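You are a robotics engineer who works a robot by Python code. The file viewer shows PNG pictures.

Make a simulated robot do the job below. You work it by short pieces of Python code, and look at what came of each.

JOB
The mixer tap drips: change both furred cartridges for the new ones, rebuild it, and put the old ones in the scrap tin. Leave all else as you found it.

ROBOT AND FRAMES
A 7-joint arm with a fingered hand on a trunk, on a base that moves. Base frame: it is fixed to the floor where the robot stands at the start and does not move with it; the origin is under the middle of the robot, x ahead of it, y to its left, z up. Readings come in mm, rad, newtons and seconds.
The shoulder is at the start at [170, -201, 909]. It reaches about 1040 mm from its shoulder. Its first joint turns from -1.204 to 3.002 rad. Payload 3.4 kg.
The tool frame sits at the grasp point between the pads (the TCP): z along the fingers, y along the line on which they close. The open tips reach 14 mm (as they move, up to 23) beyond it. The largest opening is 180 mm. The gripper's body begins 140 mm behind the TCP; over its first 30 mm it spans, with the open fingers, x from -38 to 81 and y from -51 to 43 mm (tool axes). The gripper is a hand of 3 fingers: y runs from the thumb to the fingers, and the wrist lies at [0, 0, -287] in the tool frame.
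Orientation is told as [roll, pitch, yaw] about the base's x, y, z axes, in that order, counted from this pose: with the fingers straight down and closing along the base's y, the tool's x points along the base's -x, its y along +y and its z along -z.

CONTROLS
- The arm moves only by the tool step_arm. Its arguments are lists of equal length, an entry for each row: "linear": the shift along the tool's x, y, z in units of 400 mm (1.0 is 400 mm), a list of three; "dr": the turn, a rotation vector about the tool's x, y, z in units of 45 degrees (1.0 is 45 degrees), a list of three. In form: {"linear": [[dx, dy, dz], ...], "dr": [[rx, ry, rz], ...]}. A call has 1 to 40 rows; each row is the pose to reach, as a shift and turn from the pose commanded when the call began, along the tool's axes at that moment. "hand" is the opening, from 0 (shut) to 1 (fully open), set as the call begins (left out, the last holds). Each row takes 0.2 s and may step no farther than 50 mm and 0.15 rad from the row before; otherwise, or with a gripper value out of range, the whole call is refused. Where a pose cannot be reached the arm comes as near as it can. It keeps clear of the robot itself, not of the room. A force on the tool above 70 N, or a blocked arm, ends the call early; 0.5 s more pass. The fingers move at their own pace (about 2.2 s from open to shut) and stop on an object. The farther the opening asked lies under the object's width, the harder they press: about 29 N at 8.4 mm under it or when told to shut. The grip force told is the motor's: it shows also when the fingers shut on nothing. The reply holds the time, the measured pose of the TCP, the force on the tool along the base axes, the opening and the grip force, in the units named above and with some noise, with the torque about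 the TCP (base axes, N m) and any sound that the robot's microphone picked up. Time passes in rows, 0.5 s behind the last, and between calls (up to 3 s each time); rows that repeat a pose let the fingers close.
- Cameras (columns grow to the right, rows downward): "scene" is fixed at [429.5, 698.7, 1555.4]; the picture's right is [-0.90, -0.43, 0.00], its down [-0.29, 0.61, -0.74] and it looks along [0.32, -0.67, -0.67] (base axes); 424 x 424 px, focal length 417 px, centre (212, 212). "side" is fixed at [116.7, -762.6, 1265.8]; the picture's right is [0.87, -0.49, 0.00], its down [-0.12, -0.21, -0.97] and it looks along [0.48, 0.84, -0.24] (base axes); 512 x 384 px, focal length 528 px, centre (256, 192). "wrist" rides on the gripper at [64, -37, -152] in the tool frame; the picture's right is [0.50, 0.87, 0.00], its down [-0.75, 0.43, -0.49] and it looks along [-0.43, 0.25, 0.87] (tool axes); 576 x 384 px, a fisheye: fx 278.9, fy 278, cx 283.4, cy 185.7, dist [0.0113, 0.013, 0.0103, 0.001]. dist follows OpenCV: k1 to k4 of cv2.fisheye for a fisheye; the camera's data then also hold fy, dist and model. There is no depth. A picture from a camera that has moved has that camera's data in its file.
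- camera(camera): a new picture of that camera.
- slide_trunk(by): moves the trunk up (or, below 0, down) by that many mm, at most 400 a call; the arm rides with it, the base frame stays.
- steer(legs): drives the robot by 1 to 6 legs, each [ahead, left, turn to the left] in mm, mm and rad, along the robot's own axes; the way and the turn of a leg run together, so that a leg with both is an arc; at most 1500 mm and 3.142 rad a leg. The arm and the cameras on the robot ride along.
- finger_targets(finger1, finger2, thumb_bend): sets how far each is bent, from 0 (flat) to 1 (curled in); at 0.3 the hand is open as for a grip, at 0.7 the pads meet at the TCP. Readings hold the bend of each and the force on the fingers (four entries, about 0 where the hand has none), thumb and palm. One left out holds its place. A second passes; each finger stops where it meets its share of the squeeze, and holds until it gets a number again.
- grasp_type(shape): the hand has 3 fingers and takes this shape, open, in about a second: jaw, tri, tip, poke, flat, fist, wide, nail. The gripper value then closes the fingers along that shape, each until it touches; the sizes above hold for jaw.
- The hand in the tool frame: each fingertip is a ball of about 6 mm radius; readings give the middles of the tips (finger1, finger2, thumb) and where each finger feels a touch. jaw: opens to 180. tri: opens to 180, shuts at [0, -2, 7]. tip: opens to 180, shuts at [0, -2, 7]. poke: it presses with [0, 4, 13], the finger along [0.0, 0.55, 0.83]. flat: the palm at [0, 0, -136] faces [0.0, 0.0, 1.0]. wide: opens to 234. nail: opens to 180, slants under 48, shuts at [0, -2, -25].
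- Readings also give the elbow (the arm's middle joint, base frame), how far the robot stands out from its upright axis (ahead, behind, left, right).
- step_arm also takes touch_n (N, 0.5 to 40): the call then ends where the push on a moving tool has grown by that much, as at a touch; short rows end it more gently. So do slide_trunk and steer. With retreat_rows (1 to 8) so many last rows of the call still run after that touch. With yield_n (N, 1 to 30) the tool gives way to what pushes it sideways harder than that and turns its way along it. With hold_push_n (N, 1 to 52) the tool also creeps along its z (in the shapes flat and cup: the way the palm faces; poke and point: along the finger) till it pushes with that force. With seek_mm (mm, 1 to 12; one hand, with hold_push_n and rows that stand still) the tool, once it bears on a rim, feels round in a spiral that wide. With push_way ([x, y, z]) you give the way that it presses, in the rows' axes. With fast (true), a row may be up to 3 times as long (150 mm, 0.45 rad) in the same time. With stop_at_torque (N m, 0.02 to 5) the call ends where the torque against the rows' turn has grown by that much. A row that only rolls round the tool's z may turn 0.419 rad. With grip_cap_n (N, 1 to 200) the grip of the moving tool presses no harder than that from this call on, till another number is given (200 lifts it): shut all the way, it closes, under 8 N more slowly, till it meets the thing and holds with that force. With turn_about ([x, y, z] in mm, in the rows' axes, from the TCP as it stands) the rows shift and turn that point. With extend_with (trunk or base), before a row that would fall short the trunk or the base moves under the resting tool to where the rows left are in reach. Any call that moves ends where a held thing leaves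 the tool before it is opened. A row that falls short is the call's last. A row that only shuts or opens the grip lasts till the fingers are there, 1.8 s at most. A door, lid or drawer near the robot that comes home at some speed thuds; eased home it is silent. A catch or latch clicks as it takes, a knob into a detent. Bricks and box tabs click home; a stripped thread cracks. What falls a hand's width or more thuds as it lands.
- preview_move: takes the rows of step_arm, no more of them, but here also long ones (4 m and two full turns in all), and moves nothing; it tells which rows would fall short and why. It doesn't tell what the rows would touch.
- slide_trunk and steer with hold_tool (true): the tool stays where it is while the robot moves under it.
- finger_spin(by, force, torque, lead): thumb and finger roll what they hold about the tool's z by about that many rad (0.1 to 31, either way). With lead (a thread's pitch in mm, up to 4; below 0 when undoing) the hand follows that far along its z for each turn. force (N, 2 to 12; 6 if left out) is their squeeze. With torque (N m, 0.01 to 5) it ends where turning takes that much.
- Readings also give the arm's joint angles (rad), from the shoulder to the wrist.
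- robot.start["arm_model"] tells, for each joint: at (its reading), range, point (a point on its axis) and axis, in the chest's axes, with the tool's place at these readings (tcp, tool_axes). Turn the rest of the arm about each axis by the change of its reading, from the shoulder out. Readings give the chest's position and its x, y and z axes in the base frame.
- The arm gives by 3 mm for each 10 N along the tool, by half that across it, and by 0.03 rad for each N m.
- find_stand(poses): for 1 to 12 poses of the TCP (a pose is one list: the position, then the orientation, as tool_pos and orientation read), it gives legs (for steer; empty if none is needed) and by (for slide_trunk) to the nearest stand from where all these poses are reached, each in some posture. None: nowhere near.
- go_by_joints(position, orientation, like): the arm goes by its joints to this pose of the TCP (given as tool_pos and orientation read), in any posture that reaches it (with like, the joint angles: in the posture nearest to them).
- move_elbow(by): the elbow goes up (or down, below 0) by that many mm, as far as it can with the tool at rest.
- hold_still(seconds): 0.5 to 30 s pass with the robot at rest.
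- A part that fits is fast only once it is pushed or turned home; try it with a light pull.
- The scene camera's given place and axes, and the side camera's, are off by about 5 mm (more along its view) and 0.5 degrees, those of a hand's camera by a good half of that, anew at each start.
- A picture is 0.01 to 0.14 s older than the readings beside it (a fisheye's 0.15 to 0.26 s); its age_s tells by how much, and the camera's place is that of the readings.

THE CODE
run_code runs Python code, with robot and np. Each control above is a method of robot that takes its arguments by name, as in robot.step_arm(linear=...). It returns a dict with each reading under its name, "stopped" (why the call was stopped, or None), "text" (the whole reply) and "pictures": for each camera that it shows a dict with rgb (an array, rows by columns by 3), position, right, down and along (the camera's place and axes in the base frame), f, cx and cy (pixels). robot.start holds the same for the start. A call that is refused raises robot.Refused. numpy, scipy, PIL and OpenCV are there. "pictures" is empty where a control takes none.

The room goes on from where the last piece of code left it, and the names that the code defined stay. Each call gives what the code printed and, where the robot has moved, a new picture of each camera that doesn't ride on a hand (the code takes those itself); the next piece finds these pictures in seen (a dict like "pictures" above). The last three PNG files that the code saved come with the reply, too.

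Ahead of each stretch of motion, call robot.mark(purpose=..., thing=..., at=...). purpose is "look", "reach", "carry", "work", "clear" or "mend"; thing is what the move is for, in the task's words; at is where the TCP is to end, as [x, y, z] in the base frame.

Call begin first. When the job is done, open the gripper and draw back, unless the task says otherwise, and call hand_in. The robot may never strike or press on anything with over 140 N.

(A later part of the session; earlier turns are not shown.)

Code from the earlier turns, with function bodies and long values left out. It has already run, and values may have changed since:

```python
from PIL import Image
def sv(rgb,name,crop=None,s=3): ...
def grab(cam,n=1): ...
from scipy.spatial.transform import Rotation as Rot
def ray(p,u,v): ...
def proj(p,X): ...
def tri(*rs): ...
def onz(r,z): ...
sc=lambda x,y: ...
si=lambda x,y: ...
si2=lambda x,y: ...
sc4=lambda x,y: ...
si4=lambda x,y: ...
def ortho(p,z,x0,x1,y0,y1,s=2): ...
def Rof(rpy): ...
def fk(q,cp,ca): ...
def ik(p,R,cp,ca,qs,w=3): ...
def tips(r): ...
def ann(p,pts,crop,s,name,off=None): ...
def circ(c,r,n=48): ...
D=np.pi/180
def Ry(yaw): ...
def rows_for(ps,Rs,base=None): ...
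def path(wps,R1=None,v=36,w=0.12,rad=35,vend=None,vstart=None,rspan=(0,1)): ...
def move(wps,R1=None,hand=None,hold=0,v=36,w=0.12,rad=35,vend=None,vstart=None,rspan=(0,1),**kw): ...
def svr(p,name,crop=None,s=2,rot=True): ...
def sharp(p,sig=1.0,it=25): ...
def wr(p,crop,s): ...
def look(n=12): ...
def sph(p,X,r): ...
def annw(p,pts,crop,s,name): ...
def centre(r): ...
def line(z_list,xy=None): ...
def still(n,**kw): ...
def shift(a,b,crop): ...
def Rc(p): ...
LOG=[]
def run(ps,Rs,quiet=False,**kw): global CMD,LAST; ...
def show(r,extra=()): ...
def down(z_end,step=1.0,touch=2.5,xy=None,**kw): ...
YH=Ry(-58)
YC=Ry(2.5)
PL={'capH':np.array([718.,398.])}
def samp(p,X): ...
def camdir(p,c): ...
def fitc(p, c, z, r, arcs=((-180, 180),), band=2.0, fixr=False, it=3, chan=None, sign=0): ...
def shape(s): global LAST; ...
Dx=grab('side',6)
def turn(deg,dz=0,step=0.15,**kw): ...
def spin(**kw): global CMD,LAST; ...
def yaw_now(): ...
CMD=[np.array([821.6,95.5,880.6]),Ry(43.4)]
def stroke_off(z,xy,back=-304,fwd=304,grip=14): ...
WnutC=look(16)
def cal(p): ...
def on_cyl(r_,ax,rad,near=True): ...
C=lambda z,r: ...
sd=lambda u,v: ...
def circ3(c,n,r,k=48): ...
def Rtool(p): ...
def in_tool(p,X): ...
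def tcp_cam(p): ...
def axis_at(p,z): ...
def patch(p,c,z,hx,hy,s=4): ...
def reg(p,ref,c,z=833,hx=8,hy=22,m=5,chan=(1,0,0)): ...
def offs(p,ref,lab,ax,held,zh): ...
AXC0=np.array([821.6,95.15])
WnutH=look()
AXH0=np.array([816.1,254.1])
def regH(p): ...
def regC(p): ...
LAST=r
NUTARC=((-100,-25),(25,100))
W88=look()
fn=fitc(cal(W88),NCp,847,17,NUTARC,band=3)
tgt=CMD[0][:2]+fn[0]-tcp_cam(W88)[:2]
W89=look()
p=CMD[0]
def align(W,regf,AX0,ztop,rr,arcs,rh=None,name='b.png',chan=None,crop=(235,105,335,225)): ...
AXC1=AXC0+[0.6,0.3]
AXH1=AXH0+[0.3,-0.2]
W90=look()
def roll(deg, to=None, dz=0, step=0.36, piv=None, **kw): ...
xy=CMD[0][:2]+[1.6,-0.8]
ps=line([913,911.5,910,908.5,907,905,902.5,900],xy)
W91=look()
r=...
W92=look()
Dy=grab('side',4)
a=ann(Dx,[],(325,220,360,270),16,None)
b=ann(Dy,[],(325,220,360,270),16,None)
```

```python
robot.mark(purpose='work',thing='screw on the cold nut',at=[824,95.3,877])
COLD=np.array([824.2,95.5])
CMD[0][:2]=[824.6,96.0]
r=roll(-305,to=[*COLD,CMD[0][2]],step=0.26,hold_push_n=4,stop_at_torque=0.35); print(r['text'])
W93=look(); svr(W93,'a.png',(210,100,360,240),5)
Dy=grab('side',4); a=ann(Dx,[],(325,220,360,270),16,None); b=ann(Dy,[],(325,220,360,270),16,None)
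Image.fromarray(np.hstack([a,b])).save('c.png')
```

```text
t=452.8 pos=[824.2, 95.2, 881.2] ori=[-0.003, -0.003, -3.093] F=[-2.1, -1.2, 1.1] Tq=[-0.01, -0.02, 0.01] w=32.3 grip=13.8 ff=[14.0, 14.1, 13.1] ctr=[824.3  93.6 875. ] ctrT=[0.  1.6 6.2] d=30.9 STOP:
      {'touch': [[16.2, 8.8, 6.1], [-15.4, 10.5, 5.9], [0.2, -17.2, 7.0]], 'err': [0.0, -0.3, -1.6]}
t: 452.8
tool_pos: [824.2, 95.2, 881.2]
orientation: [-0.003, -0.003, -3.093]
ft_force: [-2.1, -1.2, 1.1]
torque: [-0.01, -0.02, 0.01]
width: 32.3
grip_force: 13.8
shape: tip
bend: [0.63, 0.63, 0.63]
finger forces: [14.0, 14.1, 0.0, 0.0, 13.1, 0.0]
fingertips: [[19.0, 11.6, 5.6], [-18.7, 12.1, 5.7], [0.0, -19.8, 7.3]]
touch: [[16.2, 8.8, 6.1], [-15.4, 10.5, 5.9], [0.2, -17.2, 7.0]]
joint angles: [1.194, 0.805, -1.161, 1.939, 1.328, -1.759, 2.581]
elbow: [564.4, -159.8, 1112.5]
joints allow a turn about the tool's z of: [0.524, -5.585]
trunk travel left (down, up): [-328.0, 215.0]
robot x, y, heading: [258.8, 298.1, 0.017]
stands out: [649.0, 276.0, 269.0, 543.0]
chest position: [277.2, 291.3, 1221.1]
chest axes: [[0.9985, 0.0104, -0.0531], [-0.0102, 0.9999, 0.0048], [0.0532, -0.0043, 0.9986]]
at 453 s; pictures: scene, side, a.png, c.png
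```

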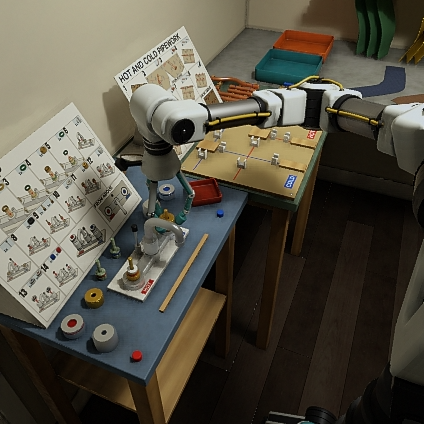

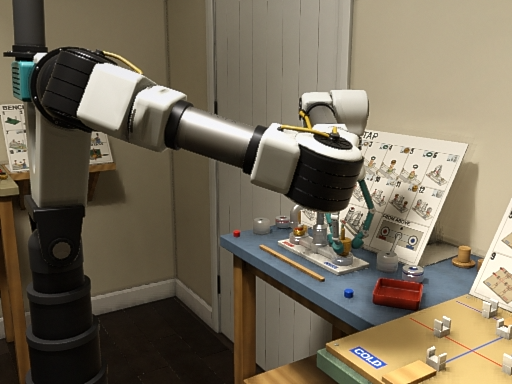

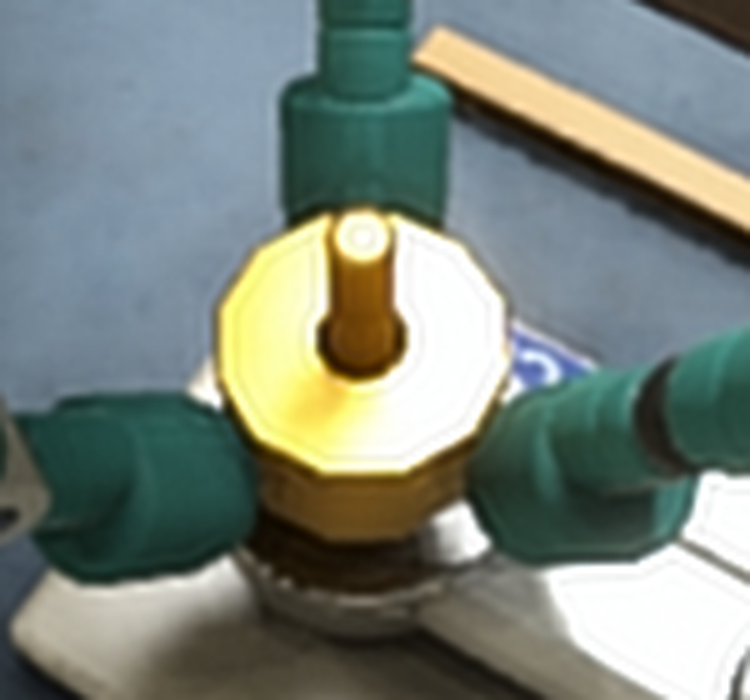

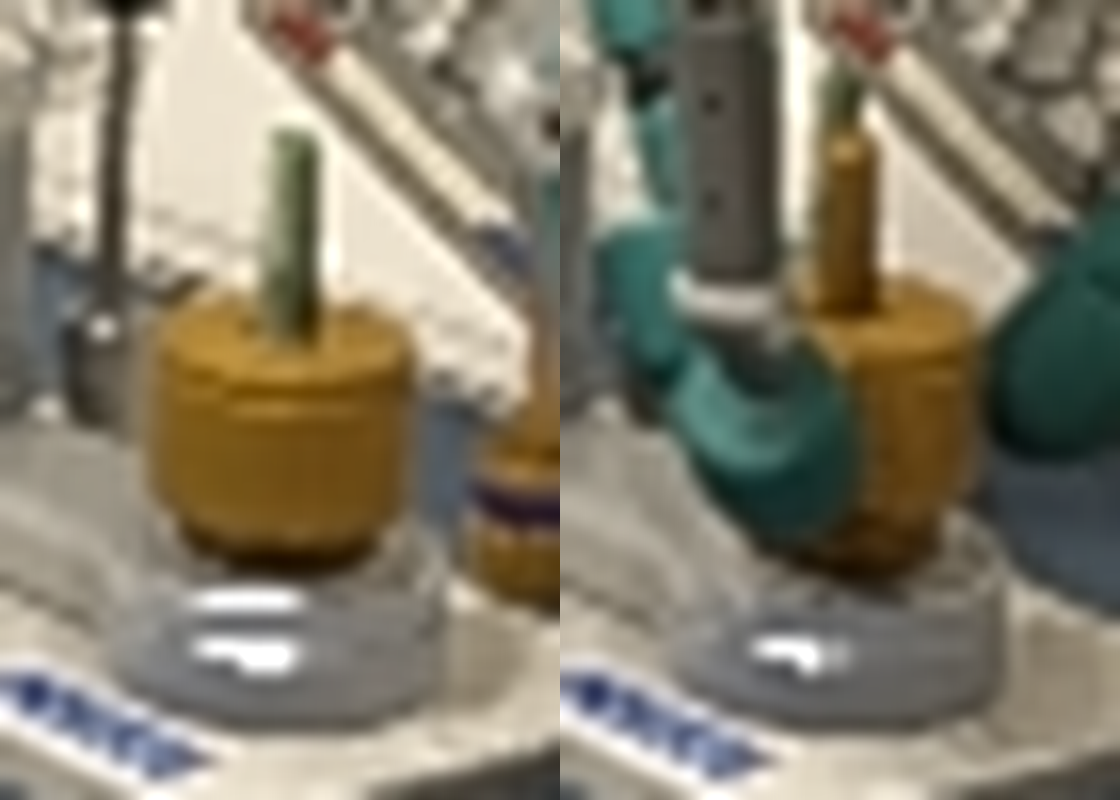

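```python
z=CMD[0][2]
r=run(line([z+d for d in (1,2,3,4,5)]),[CMD[1]]*5,touch_n=4)
def stroke_on(z,xy,ang=305,grip=16,tq=0.35,step=0.26):
    r=still(1,hand=44/180,quiet=True)
    r=roll(ang,to=[*xy,z],hand=44/180,quiet=True)
    r=still(3,hand=0,grip_cap_n=grip,quiet=True); y0=yaw_now()
    r=roll(-ang,step=step,hand=0,hold_push_n=3,stop_at_torque=tq)
    return r
if r['stopped']:
    for k in (1,2):
        r=stroke_on(880.5-1.3*(k-1),COLD)
        if r['stopped']: break
    W94=look(); svr(W94,'a.png',(210,100,360,240),5)
    Dy=grab('side',4); a=ann(Dx,[],(325,220,360,270),16,None); b=ann(Dy,[],(325,220,360,270),16,None)
    Image.fromarray(np.hstack([a,b])).save('c.png')
```

```text
t=454.6 pos=[825.1, 96.1, 882.4] ori=[-0.001, -0.002, -3.095] F=[-1.5, 0.8, -3.1] Tq=[0.02, 0.0, -0.01] w=31.9 grip=13.9 ff=[12.7, 12.8, 12.9] ctr=[824.5  95.7 875.6] ctrT=[-0.6  0.4  6.8] d=30.6 STOP:stopped in row 5: the force on the tool changed by as much as was asked; the commanded pose now lies on the ro
      {'touch': [[14.8, 9.2, 6.8], [-16.1, 8.9, 7.7], [-0.5, -17.0, 6.6]], 'err': [0.9, 0.6, -3.5]}
t=466.7 pos=[824.3, 93.4, 876.2] ori=[-0.004, -0.005, -3.103] F=[-2.0, 0.0, 1.2] Tq=[-0.04, -0.02, 0.04] w=33.7 grip=15.9 ff=[14.3, 16.0, 14.6] ctr=[823.6  93.2 869.9] ctrT=[-0.6  0.2  6.3] d=30.9 STOP:
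      {'touch': [[14.9, 8.5, 7.4], [-15.3, 9.0, 5.8], [0.3, -17.2, 5.3]], 'err': [-0.1, -2.1, -3.0]}
t=478.7 pos=[823.3, 94.5, 874.6] ori=[0.001, -0.003, -3.101] F=[-1.7, -1.0, 1.8] Tq=[0.04, 0.01, 0.0] w=32.8 grip=16.0 ff=[14.8, 16.1, 14.8] ctr=[824.3  95.  867.7] ctrT=[ 1.1 -0.5  6.9] d=30.3 STOP:
      {'touch': [[15.4, 9.5, 7.5], [-14.4, 9.2, 6.8], [0.0, -18.0, 5.8]], 'err': [-0.4, -1.4, -3.9]}
at 479 s; pictures: scene, side, a.png, c.png
```

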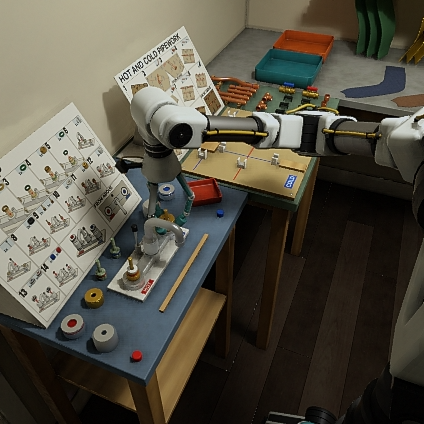

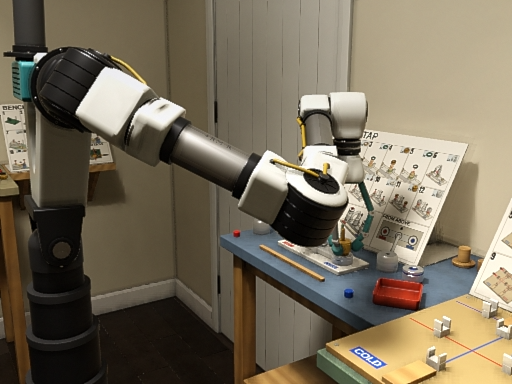

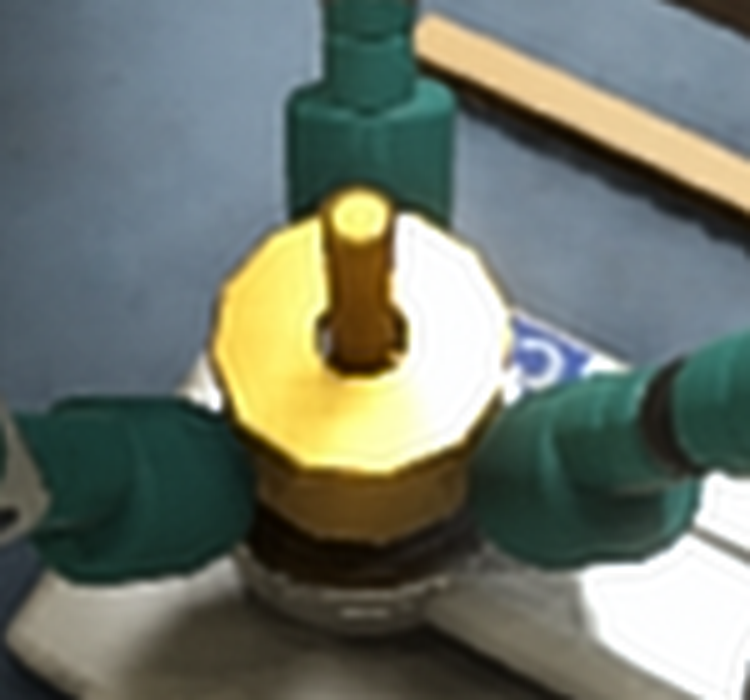

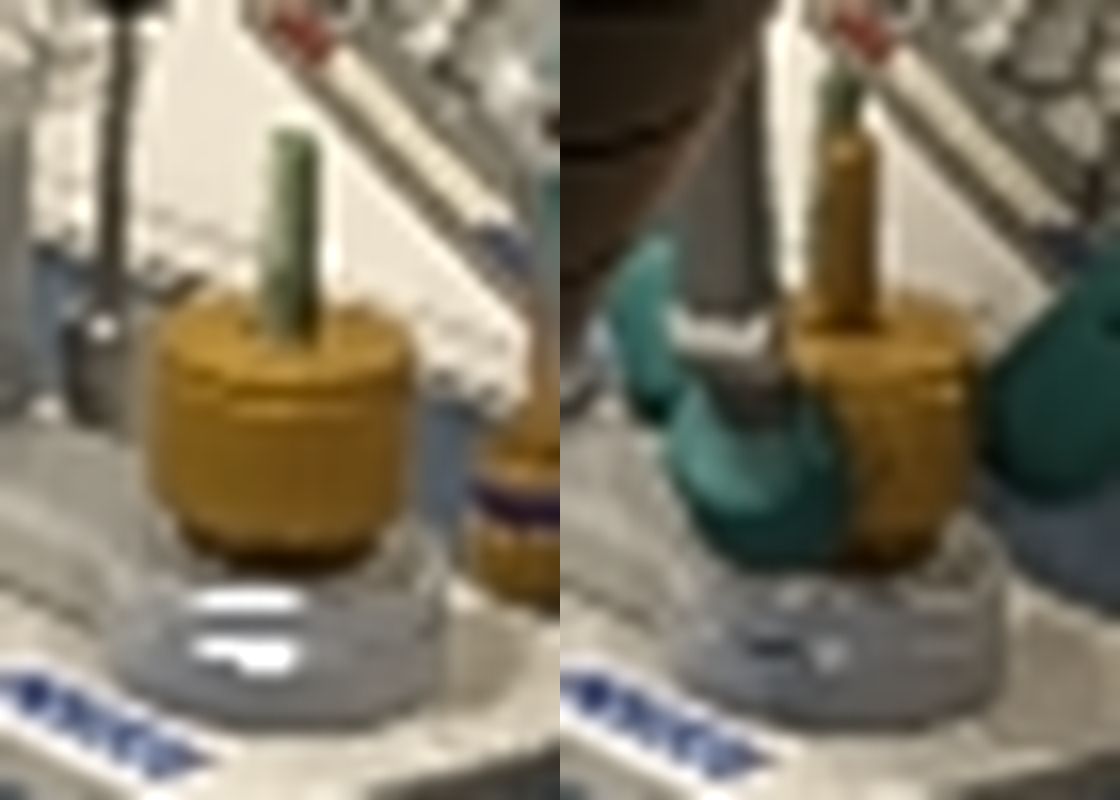

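```python
print(LAST['joint angles'],LAST['elbow'])
r=still(1,hand=44/180,quiet=True)
r=robot.move_elbow(by=150); LAST=r; show(r,['elbow','joint angles'])
r=roll(305,to=[*COLD,878],hand=44/180); print(r['elbow'],r['joint angles'])
r=still(3,hand=0,grip_cap_n=20,quiet=True)
r=roll(-305,step=0.16,hand=0,hold_push_n=3,stop_at_torque=0.3); print(r['text'])
W95=look(); svr(W95,'a.png',(210,100,360,240),5)
Dy=grab('side',4); a=ann(Dx,[],(325,220,360,270),16,None); b=ann(Dy,[],(325,220,360,270),16,None)
Image.fromarray(np.hstack([a,b])).save('c.png')
```

```text
[0.995, 0.71, -0.908, 1.932, 1.19, -1.925, 2.534] [560.1, -133.0, 1056.6]
t=481.7 pos=[821.8, 94.7, 874.5] ori=[0.001, -0.003, -3.103] F=[-0.1, -0.5, 0.3] Tq=[-0.01, 0.0, -0.01] w=43.3 grip=0.2 ff=[0.0, 0.1, 0.0] ctr=[821.6  95.1 868.1] ctrT=[-0.1 -0.5  6.4] d=43.7 STOP:
      {'joint angles': [1.564, 0.855, -1.641, 1.946, 1.492, -1.484, 2.635], 'elbow': [572.0, -169.4, 1200.4]}
t=485.6 pos=[824.4, 96.2, 879.6] ori=[0.002, 0.0, 2.226] F=[0.4, 0.0, -0.6] Tq=[-0.04, 0.0, 0.02] w=43.3 grip=0.1 ff=[0.1, 0.0, 0.1] ctr=[824.7  96.6 873.2] ctrT=[-0.1 -0.5  6.4] d=43.7 STOP:
      {'err': [0.2, 0.7, 1.6]}
[575.6, -168.4, 1218.6] [1.632, 0.852, -1.717, 1.944, 1.522, -1.443, -2.69]
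t=493.9 pos=[821.8, 94.8, 878.3] ori=[-0.001, 0.001, -1.91] F=[-0.8, 0.5, 0.5] Tq=[0.03, 0.0, 0.32] w=33.6 grip=20.9 ff=[16.3, 20.5, 20.2] ctr=[823.5  95.3 872.4] ctrT=[1.  1.4 5.9] d=29.1 STOP:stopped in row 29: the torque grew by the amount asked; the commanded pose is now the measured one
      {'touch': [[17.1, 6.8, 6.1], [-14.7, 11.4, 5.9], [0.3, -16.7, 6.1]], 'err': [-2.9, -1.1, -0.6]}
t: 493.9
tool_pos: [821.8, 94.8, 878.3]
orientation: [-0.001, 0.001, -1.91]
ft_force: [-0.8, 0.5, 0.5]
torque: [0.03, 0.0, 0.32]
width: 33.6
grip_force: 20.9
shape: tip
bend: [0.63, 0.64, 0.63]
finger forces: [16.3, 20.5, 0.0, 0.2, 20.2, 0.1]
fingertips: [[20.2, 8.8, 6.3], [-16.6, 11.9, 5.9], [0.0, -19.1, 5.6]]
touch: [[17.1, 6.8, 6.1], [-14.7, 11.4, 5.9], [0.3, -16.7, 6.1]]
joint angles: [1.433, 0.857, -1.475, 1.948, 1.436, -1.576, 1.435]
elbow: [572.0, -171.1, 1170.3]
joints allow a turn about the tool's z of: [1.571, -4.363]
trunk travel left (down, up): [-327.0, 215.0]
robot x, y, heading: [258.8, 298.1, 0.017]
stands out: [622.0, 276.0, 269.0, 549.0]
chest position: [276.0, 291.9, 1220.0]
chest axes: [[0.9985, 0.0106, -0.0535], [-0.0103, 0.9999, 0.0047], [0.0536, -0.0041, 0.9986]]
stopped in row 29: the torque grew by the amount asked; the commanded pose is now the measured one
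at 494 s; pictures: scene, side, a.png, c.png
```

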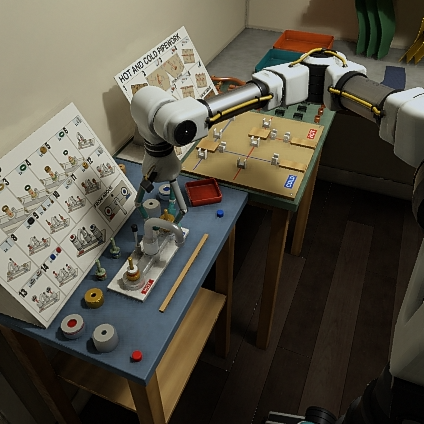

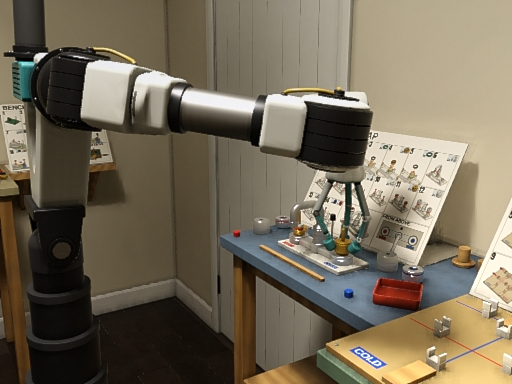

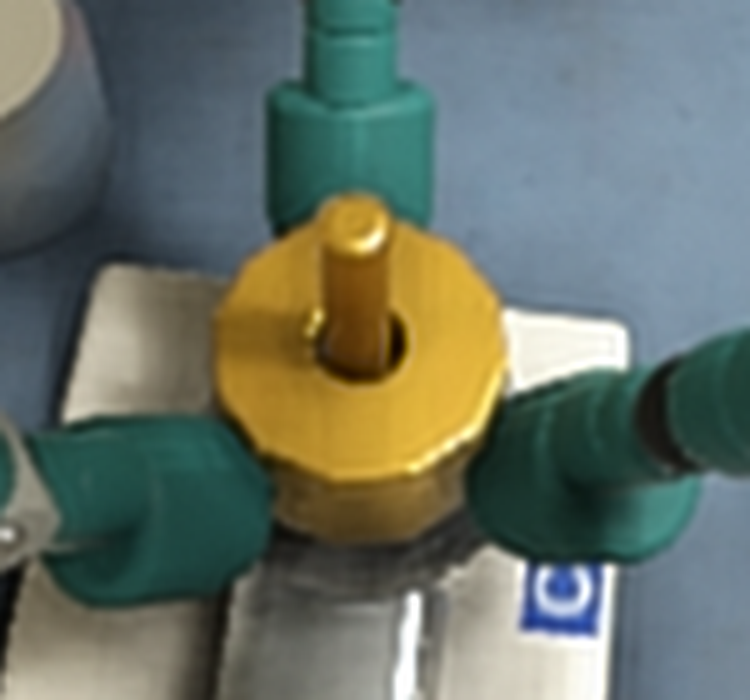

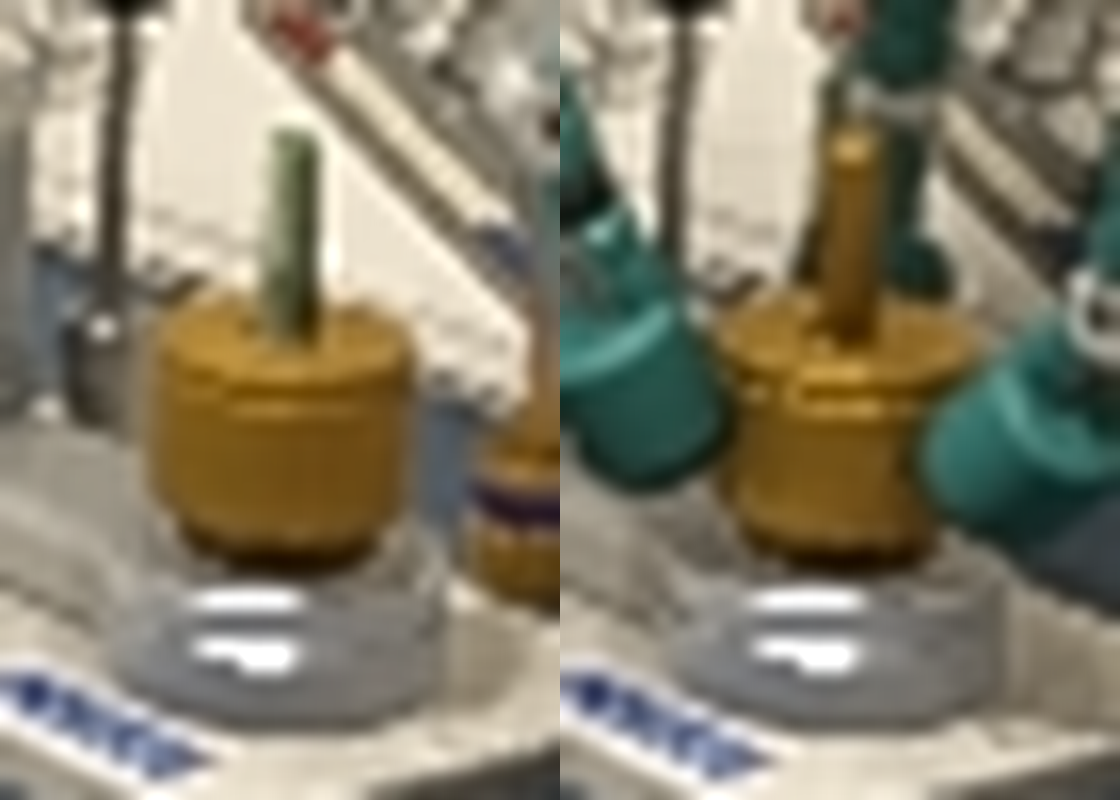

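```python
import inspect
for r in LOG:
    if abs(r['torque'][2])>0.06 or (r['stopped'] and 'torque' in r['stopped']):
        print(r['t'],r['tool_pos'],r['orientation'][2],r['torque'],r['width'],r['grip_force'],(r['stopped'] or '')[:60],[ (k,r[k]) for k in r if 'sound' in k or 'hear' in k])
print()
for r in LOG[-32:]:
    print(r['t'],r['tool_pos'],r['orientation'][2],r['ft_force'],r['torque'][2],r['width'],r['grip_force'],r['elbow'][2],(r['stopped'] or '')[:40])
svr(WnutH,'a.png',None,1.5)
```

```text
151.0 [825.4, 95.1, 881.3] 2.141 [-0.04, -0.03, -0.09] 32.3 14.5  []
493.9 [821.8, 94.8, 878.3] -1.91 [0.03, 0.0, 0.32] 33.6 20.9 stopped in row 29: the torque grew by the amount asked; the  []

409.4 [769.5, 12.4, 829.4] 0.055 [-0.1, 0.2, -0.5] 0.01 31.1 0.0 1171.7 
410.8 [764.1, 12.3, 805.7] 0.046 [-0.6, 0.0, 0.1] -0.03 31.1 0.1 1162.9 
412.6 [764.5, 12.9, 802.2] 0.046 [0.5, -0.7, 1.2] -0.01 30.3 0.2 1157.5 stopped in row 7: the force on the tool 
415.4 [764.6, 13.0, 802.7] 0.046 [-0.3, 0.0, 4.5] 0.03 16.5 4.8 1157.5 
416.7 [762.7, 14.0, 825.1] 0.046 [-0.3, -0.7, 0.1] -0.01 15.5 5.0 1166.2 
419.5 [823.4, 94.3, 896.8] 0.045 [-0.2, 0.1, -0.3] 0.03 16.0 5.1 1185.3 
421.9 [822.1, 96.3, 883.7] 0.045 [0.8, 0.0, 0.0] -0.02 15.8 5.2 1175.6 
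424.6 [822.9, 95.7, 857.7] 0.045 [0.3, -0.5, 2.5] 0.01 16.6 5.2 1165.0 stopped in row 11: the force on the tool
426.1 [822.2, 95.6, 858.7] 0.045 [0.3, -0.8, 0.1] -0.03 27.9 0.0 1165.0 
427.3 [823.4, 95.0, 905.5] 0.045 [-0.1, -0.6, 0.5] 0.01 27.9 0.1 1183.7 
429.0 [824.5, 15.4, 942.9] 0.484 [0.7, 0.6, -0.4] 0.02 27.9 0.0 1204.4 
432.8 [825.8, 13.4, 872.4] 0.484 [0.0, 0.0, 0.3] 0.0 45.4 0.0 1175.4 
434.5 [824.6, 13.3, 840.1] 0.484 [0.0, -0.4, 0.1] -0.05 44.9 0.0 1165.7 
435.9 [824.9, 13.2, 839.7] 0.484 [-1.0, -0.4, -0.1] 0.0 32.5 13.9 1165.7 
438.8 [823.5, 96.0, 915.0] 0.046 [-0.1, 0.2, -0.7] 0.02 32.5 14.0 1188.0 
440.8 [827.0, 95.3, 901.6] 0.046 [0.3, -0.4, -1.0] -0.01 32.5 14.1 1181.8 
444.7 [824.5, 96.4, 891.8] 2.221 [-0.2, 0.3, -0.9] -0.01 33.0 14.0 1185.7 
447.7 [824.2, 95.5, 882.5] 2.221 [-0.8, -1.8, -0.9] 0.02 31.1 14.4 1186.2 stopped in row 13: the force on the tool
452.8 [824.2, 95.2, 881.2] -3.093 [-2.1, -1.2, 1.1] 0.01 32.3 13.8 1112.5 
454.6 [825.1, 96.1, 882.4] -3.095 [-1.5, 0.8, -3.1] -0.01 31.9 13.9 1112.5 stopped in row 5: the force on the tool 
455.8 [823.7, 94.7, 883.0] -3.097 [0.3, 0.3, 0.0] 0.0 43.5 0.0 1112.5 
459.7 [823.6, 94.9, 878.3] 2.226 [-0.2, 0.0, -0.3] 0.01 44.0 0.0 1162.1 
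461.6 [825.2, 96.0, 878.3] 2.222 [0.8, 0.8, 0.2] -0.03 32.9 14.6 1162.1 
466.7 [824.3, 93.4, 876.2] -3.103 [-2.0, 0.0, 1.2] 0.04 33.7 15.9 1074.9 
468.2 [824.7, 93.4, 875.7] -3.103 [-0.3, 0.2, 0.4] 0.01 43.9 0.0 1074.9 
472.1 [823.5, 96.0, 878.4] 2.224 [-0.4, 0.6, 0.0] 0.03 44.3 0.0 1152.8 
473.5 [823.3, 96.2, 877.8] 2.217 [1.4, 1.0, 0.2] -0.04 32.8 16.1 1149.9 
478.7 [823.3, 94.5, 874.6] -3.101 [-1.7, -1.0, 1.8] 0.0 32.8 16.0 1056.6 
480.0 [823.8, 94.5, 874.2] -3.101 [0.6, 0.6, 1.1] 0.03 43.9 0.1 1056.6 
485.6 [824.4, 96.2, 879.6] 2.226 [0.4, 0.0, -0.6] 0.02 43.3 0.1 1218.6 
487.2 [825.5, 96.3, 879.6] 2.222 [2.8, -0.7, -0.5] -0.04 32.1 19.7 1218.2 
493.9 [821.8, 94.8, 878.3] -1.91 [-0.8, 0.5, 0.5] 0.32 33.6 20.9 1170.3 stopped in row 29: the torque grew by th
at 494 s; pictures: a.png
```

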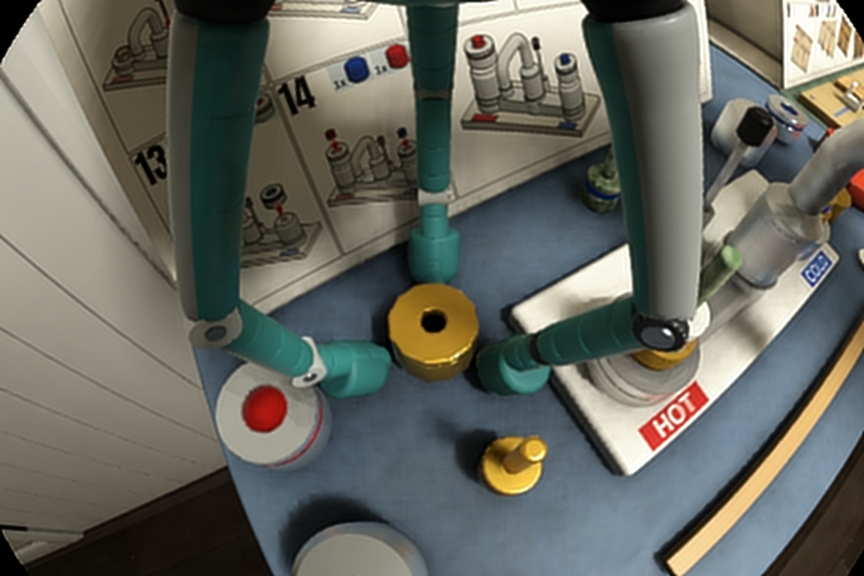

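```python
CMD[0]=np.array([822.5,95.0,878.2])
robot.mark(purpose="clear",thing="cold nut",at=[823,95,940])
r=still(2,hand=44/180)
n=PL['nutH_cmd']
robot.mark(purpose="reach",thing="hot nut",at=[float(n[0]),float(n[1]),839.5])
r=move([[823,95,995],[n[0]-8,n[1]-10,995],[n[0],n[1],930],[n[0],n[1],872]],YH,hand=45/180,rspan=(0.25,0.7),vstart=12,vend=12,rad=45)
W=look(); p=cal(W); t=tcp_cam(W)
fo=fitc(p,t,847,17.1,NUTARC,band=4); fi=fitc(p,fo[0],847,4.9,band=1.5); print(t,fo,fi,fo[0]-t[:2],fi[0]-t[:2],CMD[0])
annw(p,[circ([*fo[0],847],17.1),circ([*fi[0],847],4.9),circ([*t[:2],847],1)],(200,90,380,260),5,'a.png')
```

```text
t=495.6 pos=[822.1, 94.3, 877.8] ori=[-0.002, 0.0, -1.92] F=[-0.37, 0.15, 0.41] Tq=[0.02, 0.0, 0.03] w=42.6 grip=0.0 ff=[0.1, 0.1, 0.0] ctr=[822.5  94.4 869.7] ctrT=[0.3 0.4 8.1] d=44.1 STOP:
      {'err': [-0.4, -0.7, -0.4]}
t=499.7 pos=[873.4, 325.4, 870.1] ori=[0.001, 0.002, -1.022] F=[-0.7, -0.1, -0.1] Tq=[0.03, 0.02, 0.04] w=43.8 grip=0.0 ff=[0.0, 0.1, 0.0] ctr=[872.8 325.2 862.7] ctrT=[ 0.1 -0.6  7.4] d=45.4 STOP:
      {'err': [2.5, -0.8, -1.9]}
[871.67 323.8  869.81] (array([866.95, 326.34]), 16.89, 0.11, 38) (array([867.1 , 326.03]), 4.84, 0.1, 85) [-4.73  2.54] [-4.58  2.23] [871.77 325.9  871.34]
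at 500 s; pictures: scene, side, a.png
```

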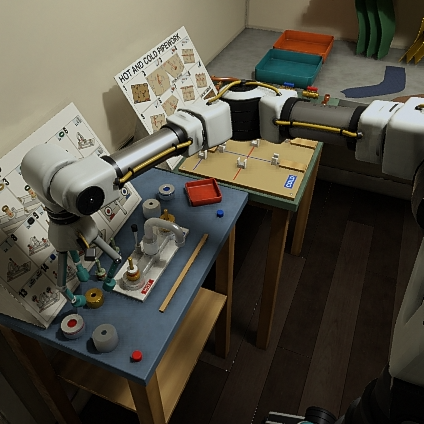

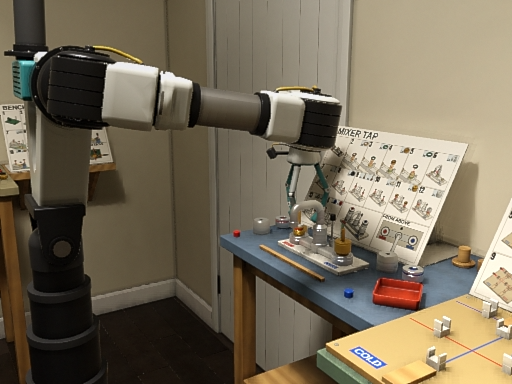

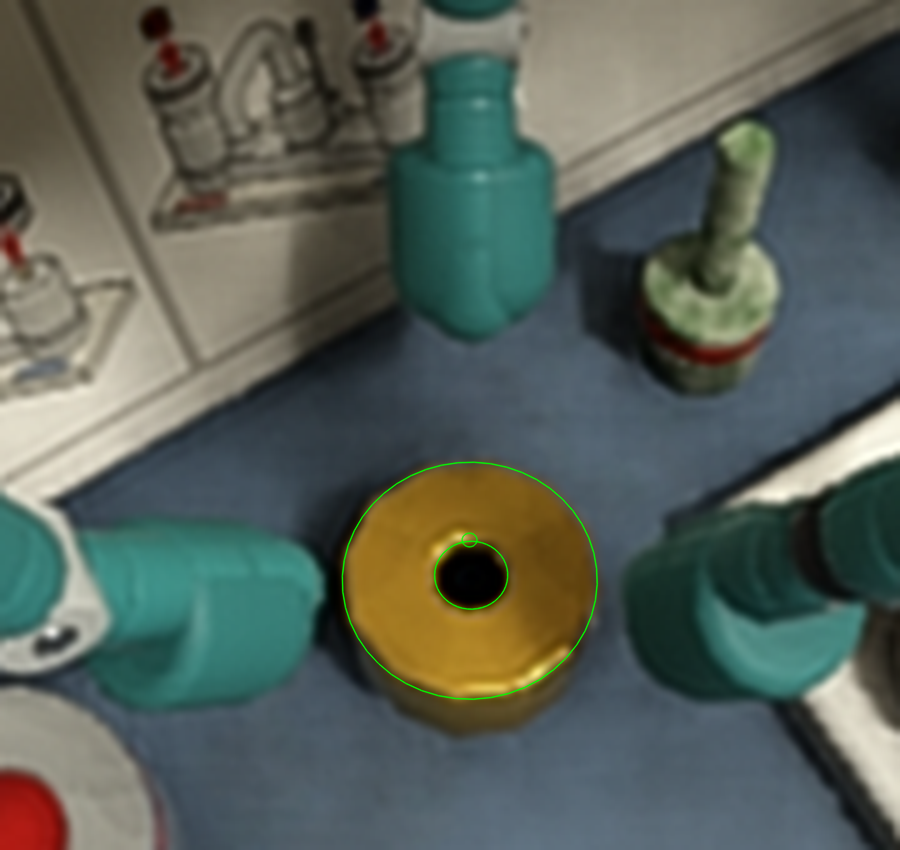

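```python
tgt=CMD[0][:2]+np.array([-4.3,2.1])
r=move([[*tgt,860],[*tgt,839.5]],YH,hand=45/180,v=14,vend=6,rad=8)
r=still(3,hand=0,grip_cap_n=14)
W=look(); p=cal(W); t=tcp_cam(W)
fo=fitc(p,t,847,17.1,NUTARC,band=3); fi=fitc(p,fo[0],847,4.9,band=1.5); print(t,fo,fi,fo[0]-t[:2],fi[0]-t[:2],CMD[0])
annw(p,[circ([*fo[0],847],17.1),circ([*fi[0],847],4.9),circ([*t[:2],847],1)],(200,90,380,260),5,'a.png')
```

```text
t=501.0 pos=[869.1, 327.7, 837.9] ori=[0.001, 0.002, -1.022] F=[-0.4, 0.1, -0.3] Tq=[0.01, -0.04, 0.0] w=43.8 grip=0.1 ff=[0.1, 0.0, 0.0] ctr=[868.5 327.5 830.5] ctrT=[ 0.1 -0.6  7.4] d=45.4 STOP:
      {'err': [1.6, -0.3, -1.6]}
t=502.8 pos=[868.9, 327.8, 837.5] ori=[0.001, 0.002, -1.022] F=[0.22, 0.05, 0.12] Tq=[0.0, -0.01, -0.01] w=31.6 grip=13.5 ff=[10.9, 11.3, 11.1] ctr=[870.2 327.1 830.2] ctrT=[-1.2  0.7  7.3] d=30.5 STOP:
      {'touch': [[14.3, 8.8, 7.4], [-17.1, 10.5, 6.8], [0.6, -17.5, 7.5]], 'err': [0.9, -0.1, -1.4]}
[869.5  327.77 837.23] (array([870.7 , 327.23]), 17.18, 0.07, 38) (array([870.97, 327.02]), 5.03, 0.1, 90) [ 1.2  -0.54] [ 1.47 -0.76] [868.34 327.86 838.44]
at 503 s; pictures: scene, side, a.png
```

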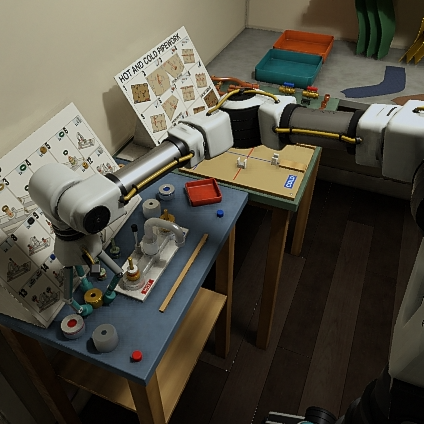

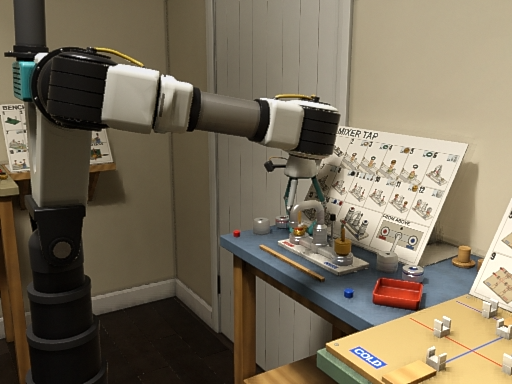

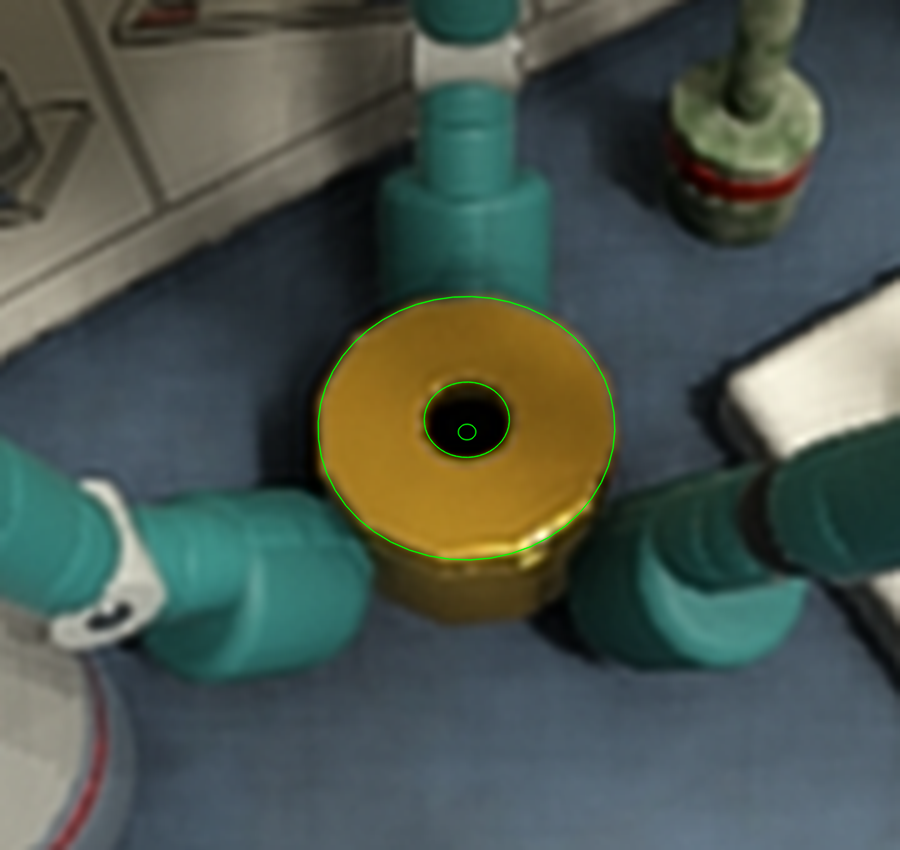

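```python
robot.mark(purpose="carry",thing="hot nut",at=[816.5,255,882.5])
c=CMD[0]; ax=np.array([816.0,255.3])
r=move([[c[0],c[1],955],[*ax,955],[*ax,914]],YH,hand=0,vstart=8,vend=6,rad=22)
W=look(); mv=align(W,regH,AXH1,8.8,17.1,NUTARC,4.9); print(CMD[0])
```

```text
t=505.2 pos=[814.1, 254.2, 916.7] ori=[0.001, 0.002, -1.022] F=[-0.2, -0.9, -1.6] Tq=[0.01, -0.01, 0.0] w=32.0 grip=14.0 ff=[12.8, 13.3, 13.3] ctr=[815.8 253.8 909.7] ctrT=[-1.2  1.2  7. ] d=30.0 STOP:
      {'touch': [[13.7, 8.5, 6.7], [-17.0, 9.6, 6.9], [-0.5, -17.1, 6.2]], 'err': [-1.9, -1.1, 2.7]}
tcp [813.35 253.45 917.46] held (array([815.24, 252.84]), 17.3, 0.19, 38) (array([815.51, 252.58]), 5.2, 0.12, 79) label [-0.25 -0.75] 0.96 axis [816.15 253.15] MOVE [0.91 0.31]
[815.34 254.91 914.95]
at 505 s; pictures: scene, side, b.png
```

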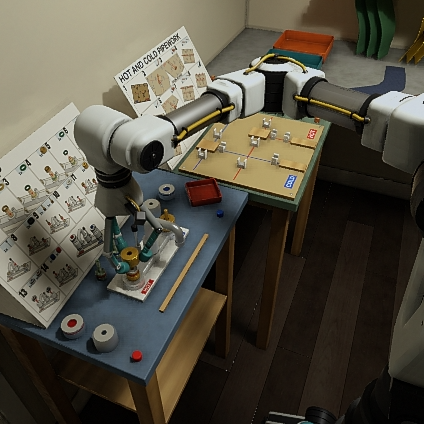

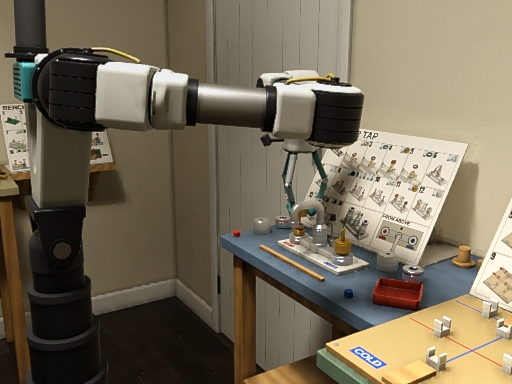

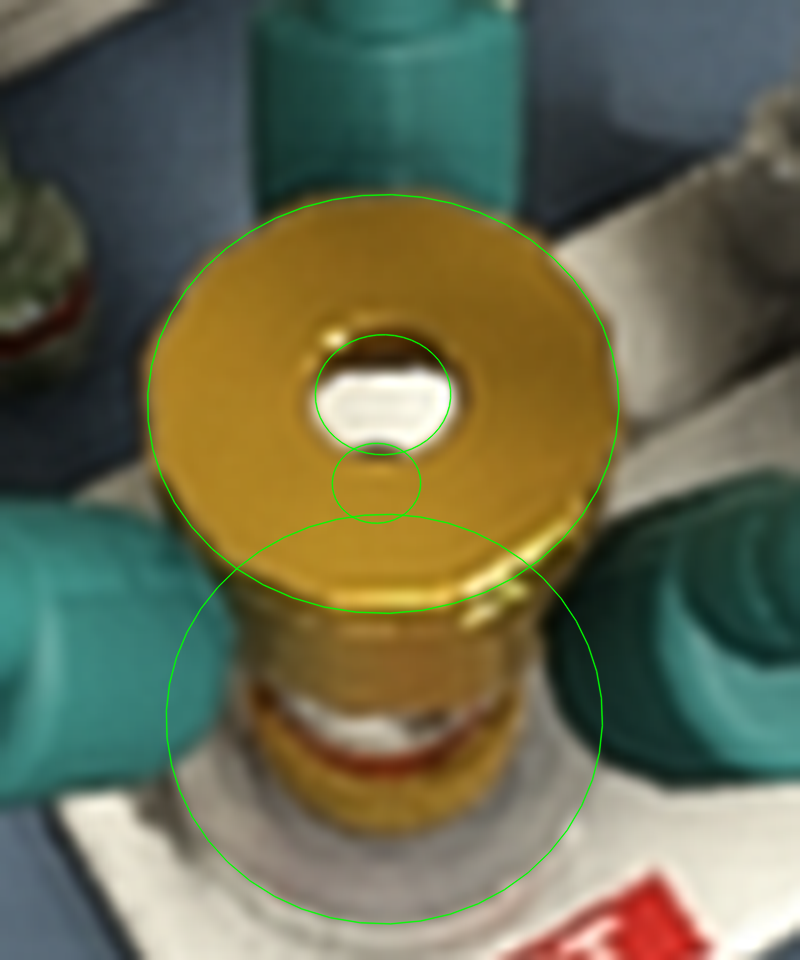

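```python
xy=CMD[0][:2]+np.array([1.3,0.2])
ps=line([913.5,911.5,909.5,907.5,905.5,903.5,901.5,899.5],xy)
r=run(ps,[YH]*len(ps),hand=0,touch_n=3)
W=look(); mv=align(W,regH,AXH1,9.5,17.1,NUTARC,4.9); print(CMD[0])
```

```text
t=507.4 pos=[816.4, 255.7, 899.4] ori=[0.001, 0.002, -1.022] F=[0.5, 0.2, -1.2] Tq=[0.02, -0.01, -0.01] w=31.9 grip=13.6 ff=[13.3, 14.0, 12.9] ctr=[818.1 255.3 892.4] ctrT=[-1.2  1.2  7. ] d=30.0 STOP:
      {'touch': [[14.7, 9.2, 6.6], [-17.1, 10.1, 7.3], [-0.4, -17.2, 5.7]], 'err': [-0.2, 0.6, -0.1]}
tcp [816.21 255.81 898.1 ] held (array([817.74, 255.37]), 17.17, 0.11, 38) (array([817.83, 255.32]), 5.1, 0.13, 75) label [0.   0.25] 0.96 axis [816.4  254.15] MOVE [-1.34 -1.22]
[816.55 255.32 899.47]
at 507 s; pictures: scene, side, b.png
```

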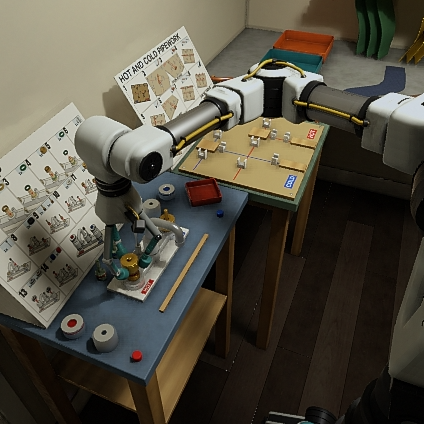

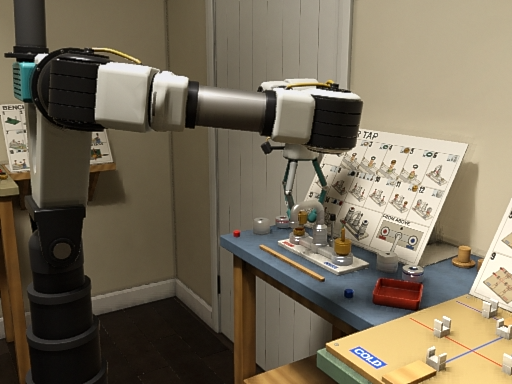

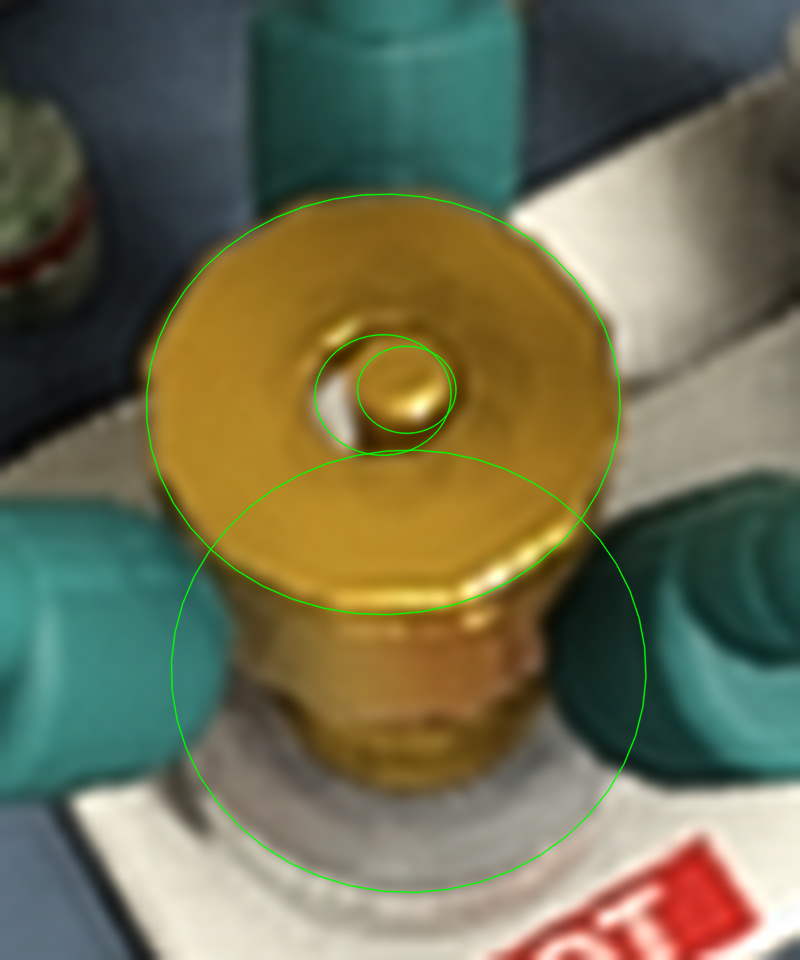

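```python
print(LAST["joints allow a turn about the tool's z of"] if "joints allow a turn about the tool's z of" in LAST else [ (k,LAST[k]) for k in LAST if k.startswith('joints allow')], LAST['elbow'], LAST['joint angles'])
pv=np.array([1.5,-0.45])
to=[CMD[0][0]-1.1,CMD[0][1]-1.0,890.5]
r=roll(195,to=to,piv=pv,hand=0)
print(CMD[0],yaw_now(),r['elbow'],r['joint angles'])
W=look(); p=cal(W); t=tcp_cam(W)
fo=fitc(p,t,t[2]+9.5,17.1,NUTARC,band=3); fi=fitc(p,fo[0],t[2]+9.5,4.9,band=1.2); print(t,fo,fi,fo[0]-t[:2])
annw(p,[circ([*fo[0],t[2]+9.5],17.1),circ([*fo[0],909.5],3.5),circ([*fo[0],853.5],22.3)],(235,105,335,225),8,'b.png')
```

```text
[2.269, -3.665] [644.0, -68.0, 1176.5] [1.485, 0.529, -1.487, 1.887, 1.461, -1.623, 0.812]
t=510.3 pos=[818.9, 254.3, 889.4] ori=[0.004, -0.002, 2.385] F=[-0.7, -0.1, -1.3] Tq=[-0.02, 0.02, 0.02] w=31.3 grip=14.2 ff=[13.8, 13.7, 12.1] ctr=[817.5 255.6 882.2] ctrT=[-1.9 -0.   7.2] d=30.2 STOP:
      {'touch': [[14.3, 9.1, 7.1], [-18.3, 10.1, 6.6], [-0.3, -17.3, 7.3]], 'err': [0.4, 0.5, -1.1]}
[818.65 253.99 890.12] 137.0 [643.8, -68.3, 1192.5] [1.546, 0.529, -1.587, 1.871, 1.492, -1.545, -2.601]
[817.67 255.68 888.57] (array([816.26, 256.08]), 16.69, 0.11, 38) (array([816.46, 256.06]), 5.45, 0.1, 84) [-1.42  0.41]
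at 510 s; pictures: scene, side, b.png
```

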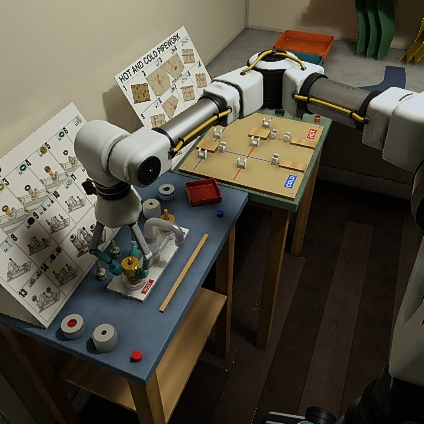

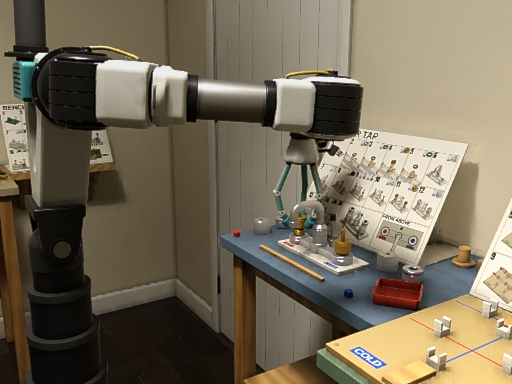

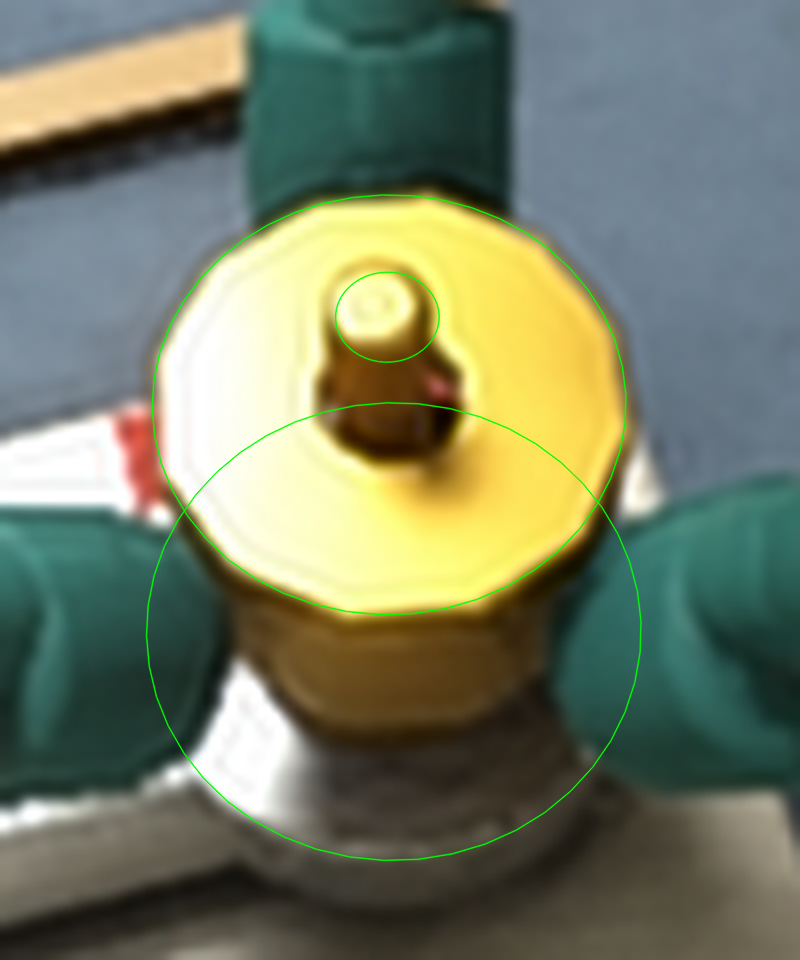

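```python
xy=CMD[0][:2]+np.array([-0.8,-0.6])
r=down(876,step=1.0,touch=2.5,xy=xy,hand=0)
print(CMD[0])
W=look(); p=cal(W); t=tcp_cam(W)
fo=fitc(p,t,t[2]+9.5,17.1,NUTARC,band=3); print(t,fo,fo[0]-t[:2])
annw(p,[circ([*fo[0],t[2]+9.5],17.1),circ([*fo[0],909.5],3.5),circ([*fo[0],853.5],22.3)],(235,105,335,225),8,'b.png')
```

```text
t=513.7 pos=[818.9, 253.7, 880.6] ori=[0.004, -0.002, 2.383] F=[-0.7, 0.4, 0.8] Tq=[0.04, 0.01, -0.03] w=31.7 grip=13.9 ff=[14.0, 15.2, 12.7] ctr=[817.5 255.1 873.4] ctrT=[-1.9 -0.1  7.2] d=30.2 STOP:stopped in row 14: the force on the tool changed by as much as was asked; the commanded pose now lies on the r
      {'touch': [[14.4, 8.8, 6.7], [-17.1, 10.0, 6.5], [-0.5, -17.9, 6.5]], 'err': [1.0, 0.3, 4.6]}
[817.85 253.39 880.36]
[816.73 253.64 879.42] (array([815.37, 254.35]), 17.12, 0.14, 33) [-1.36  0.72]
at 514 s; pictures: scene, side, b.png
```

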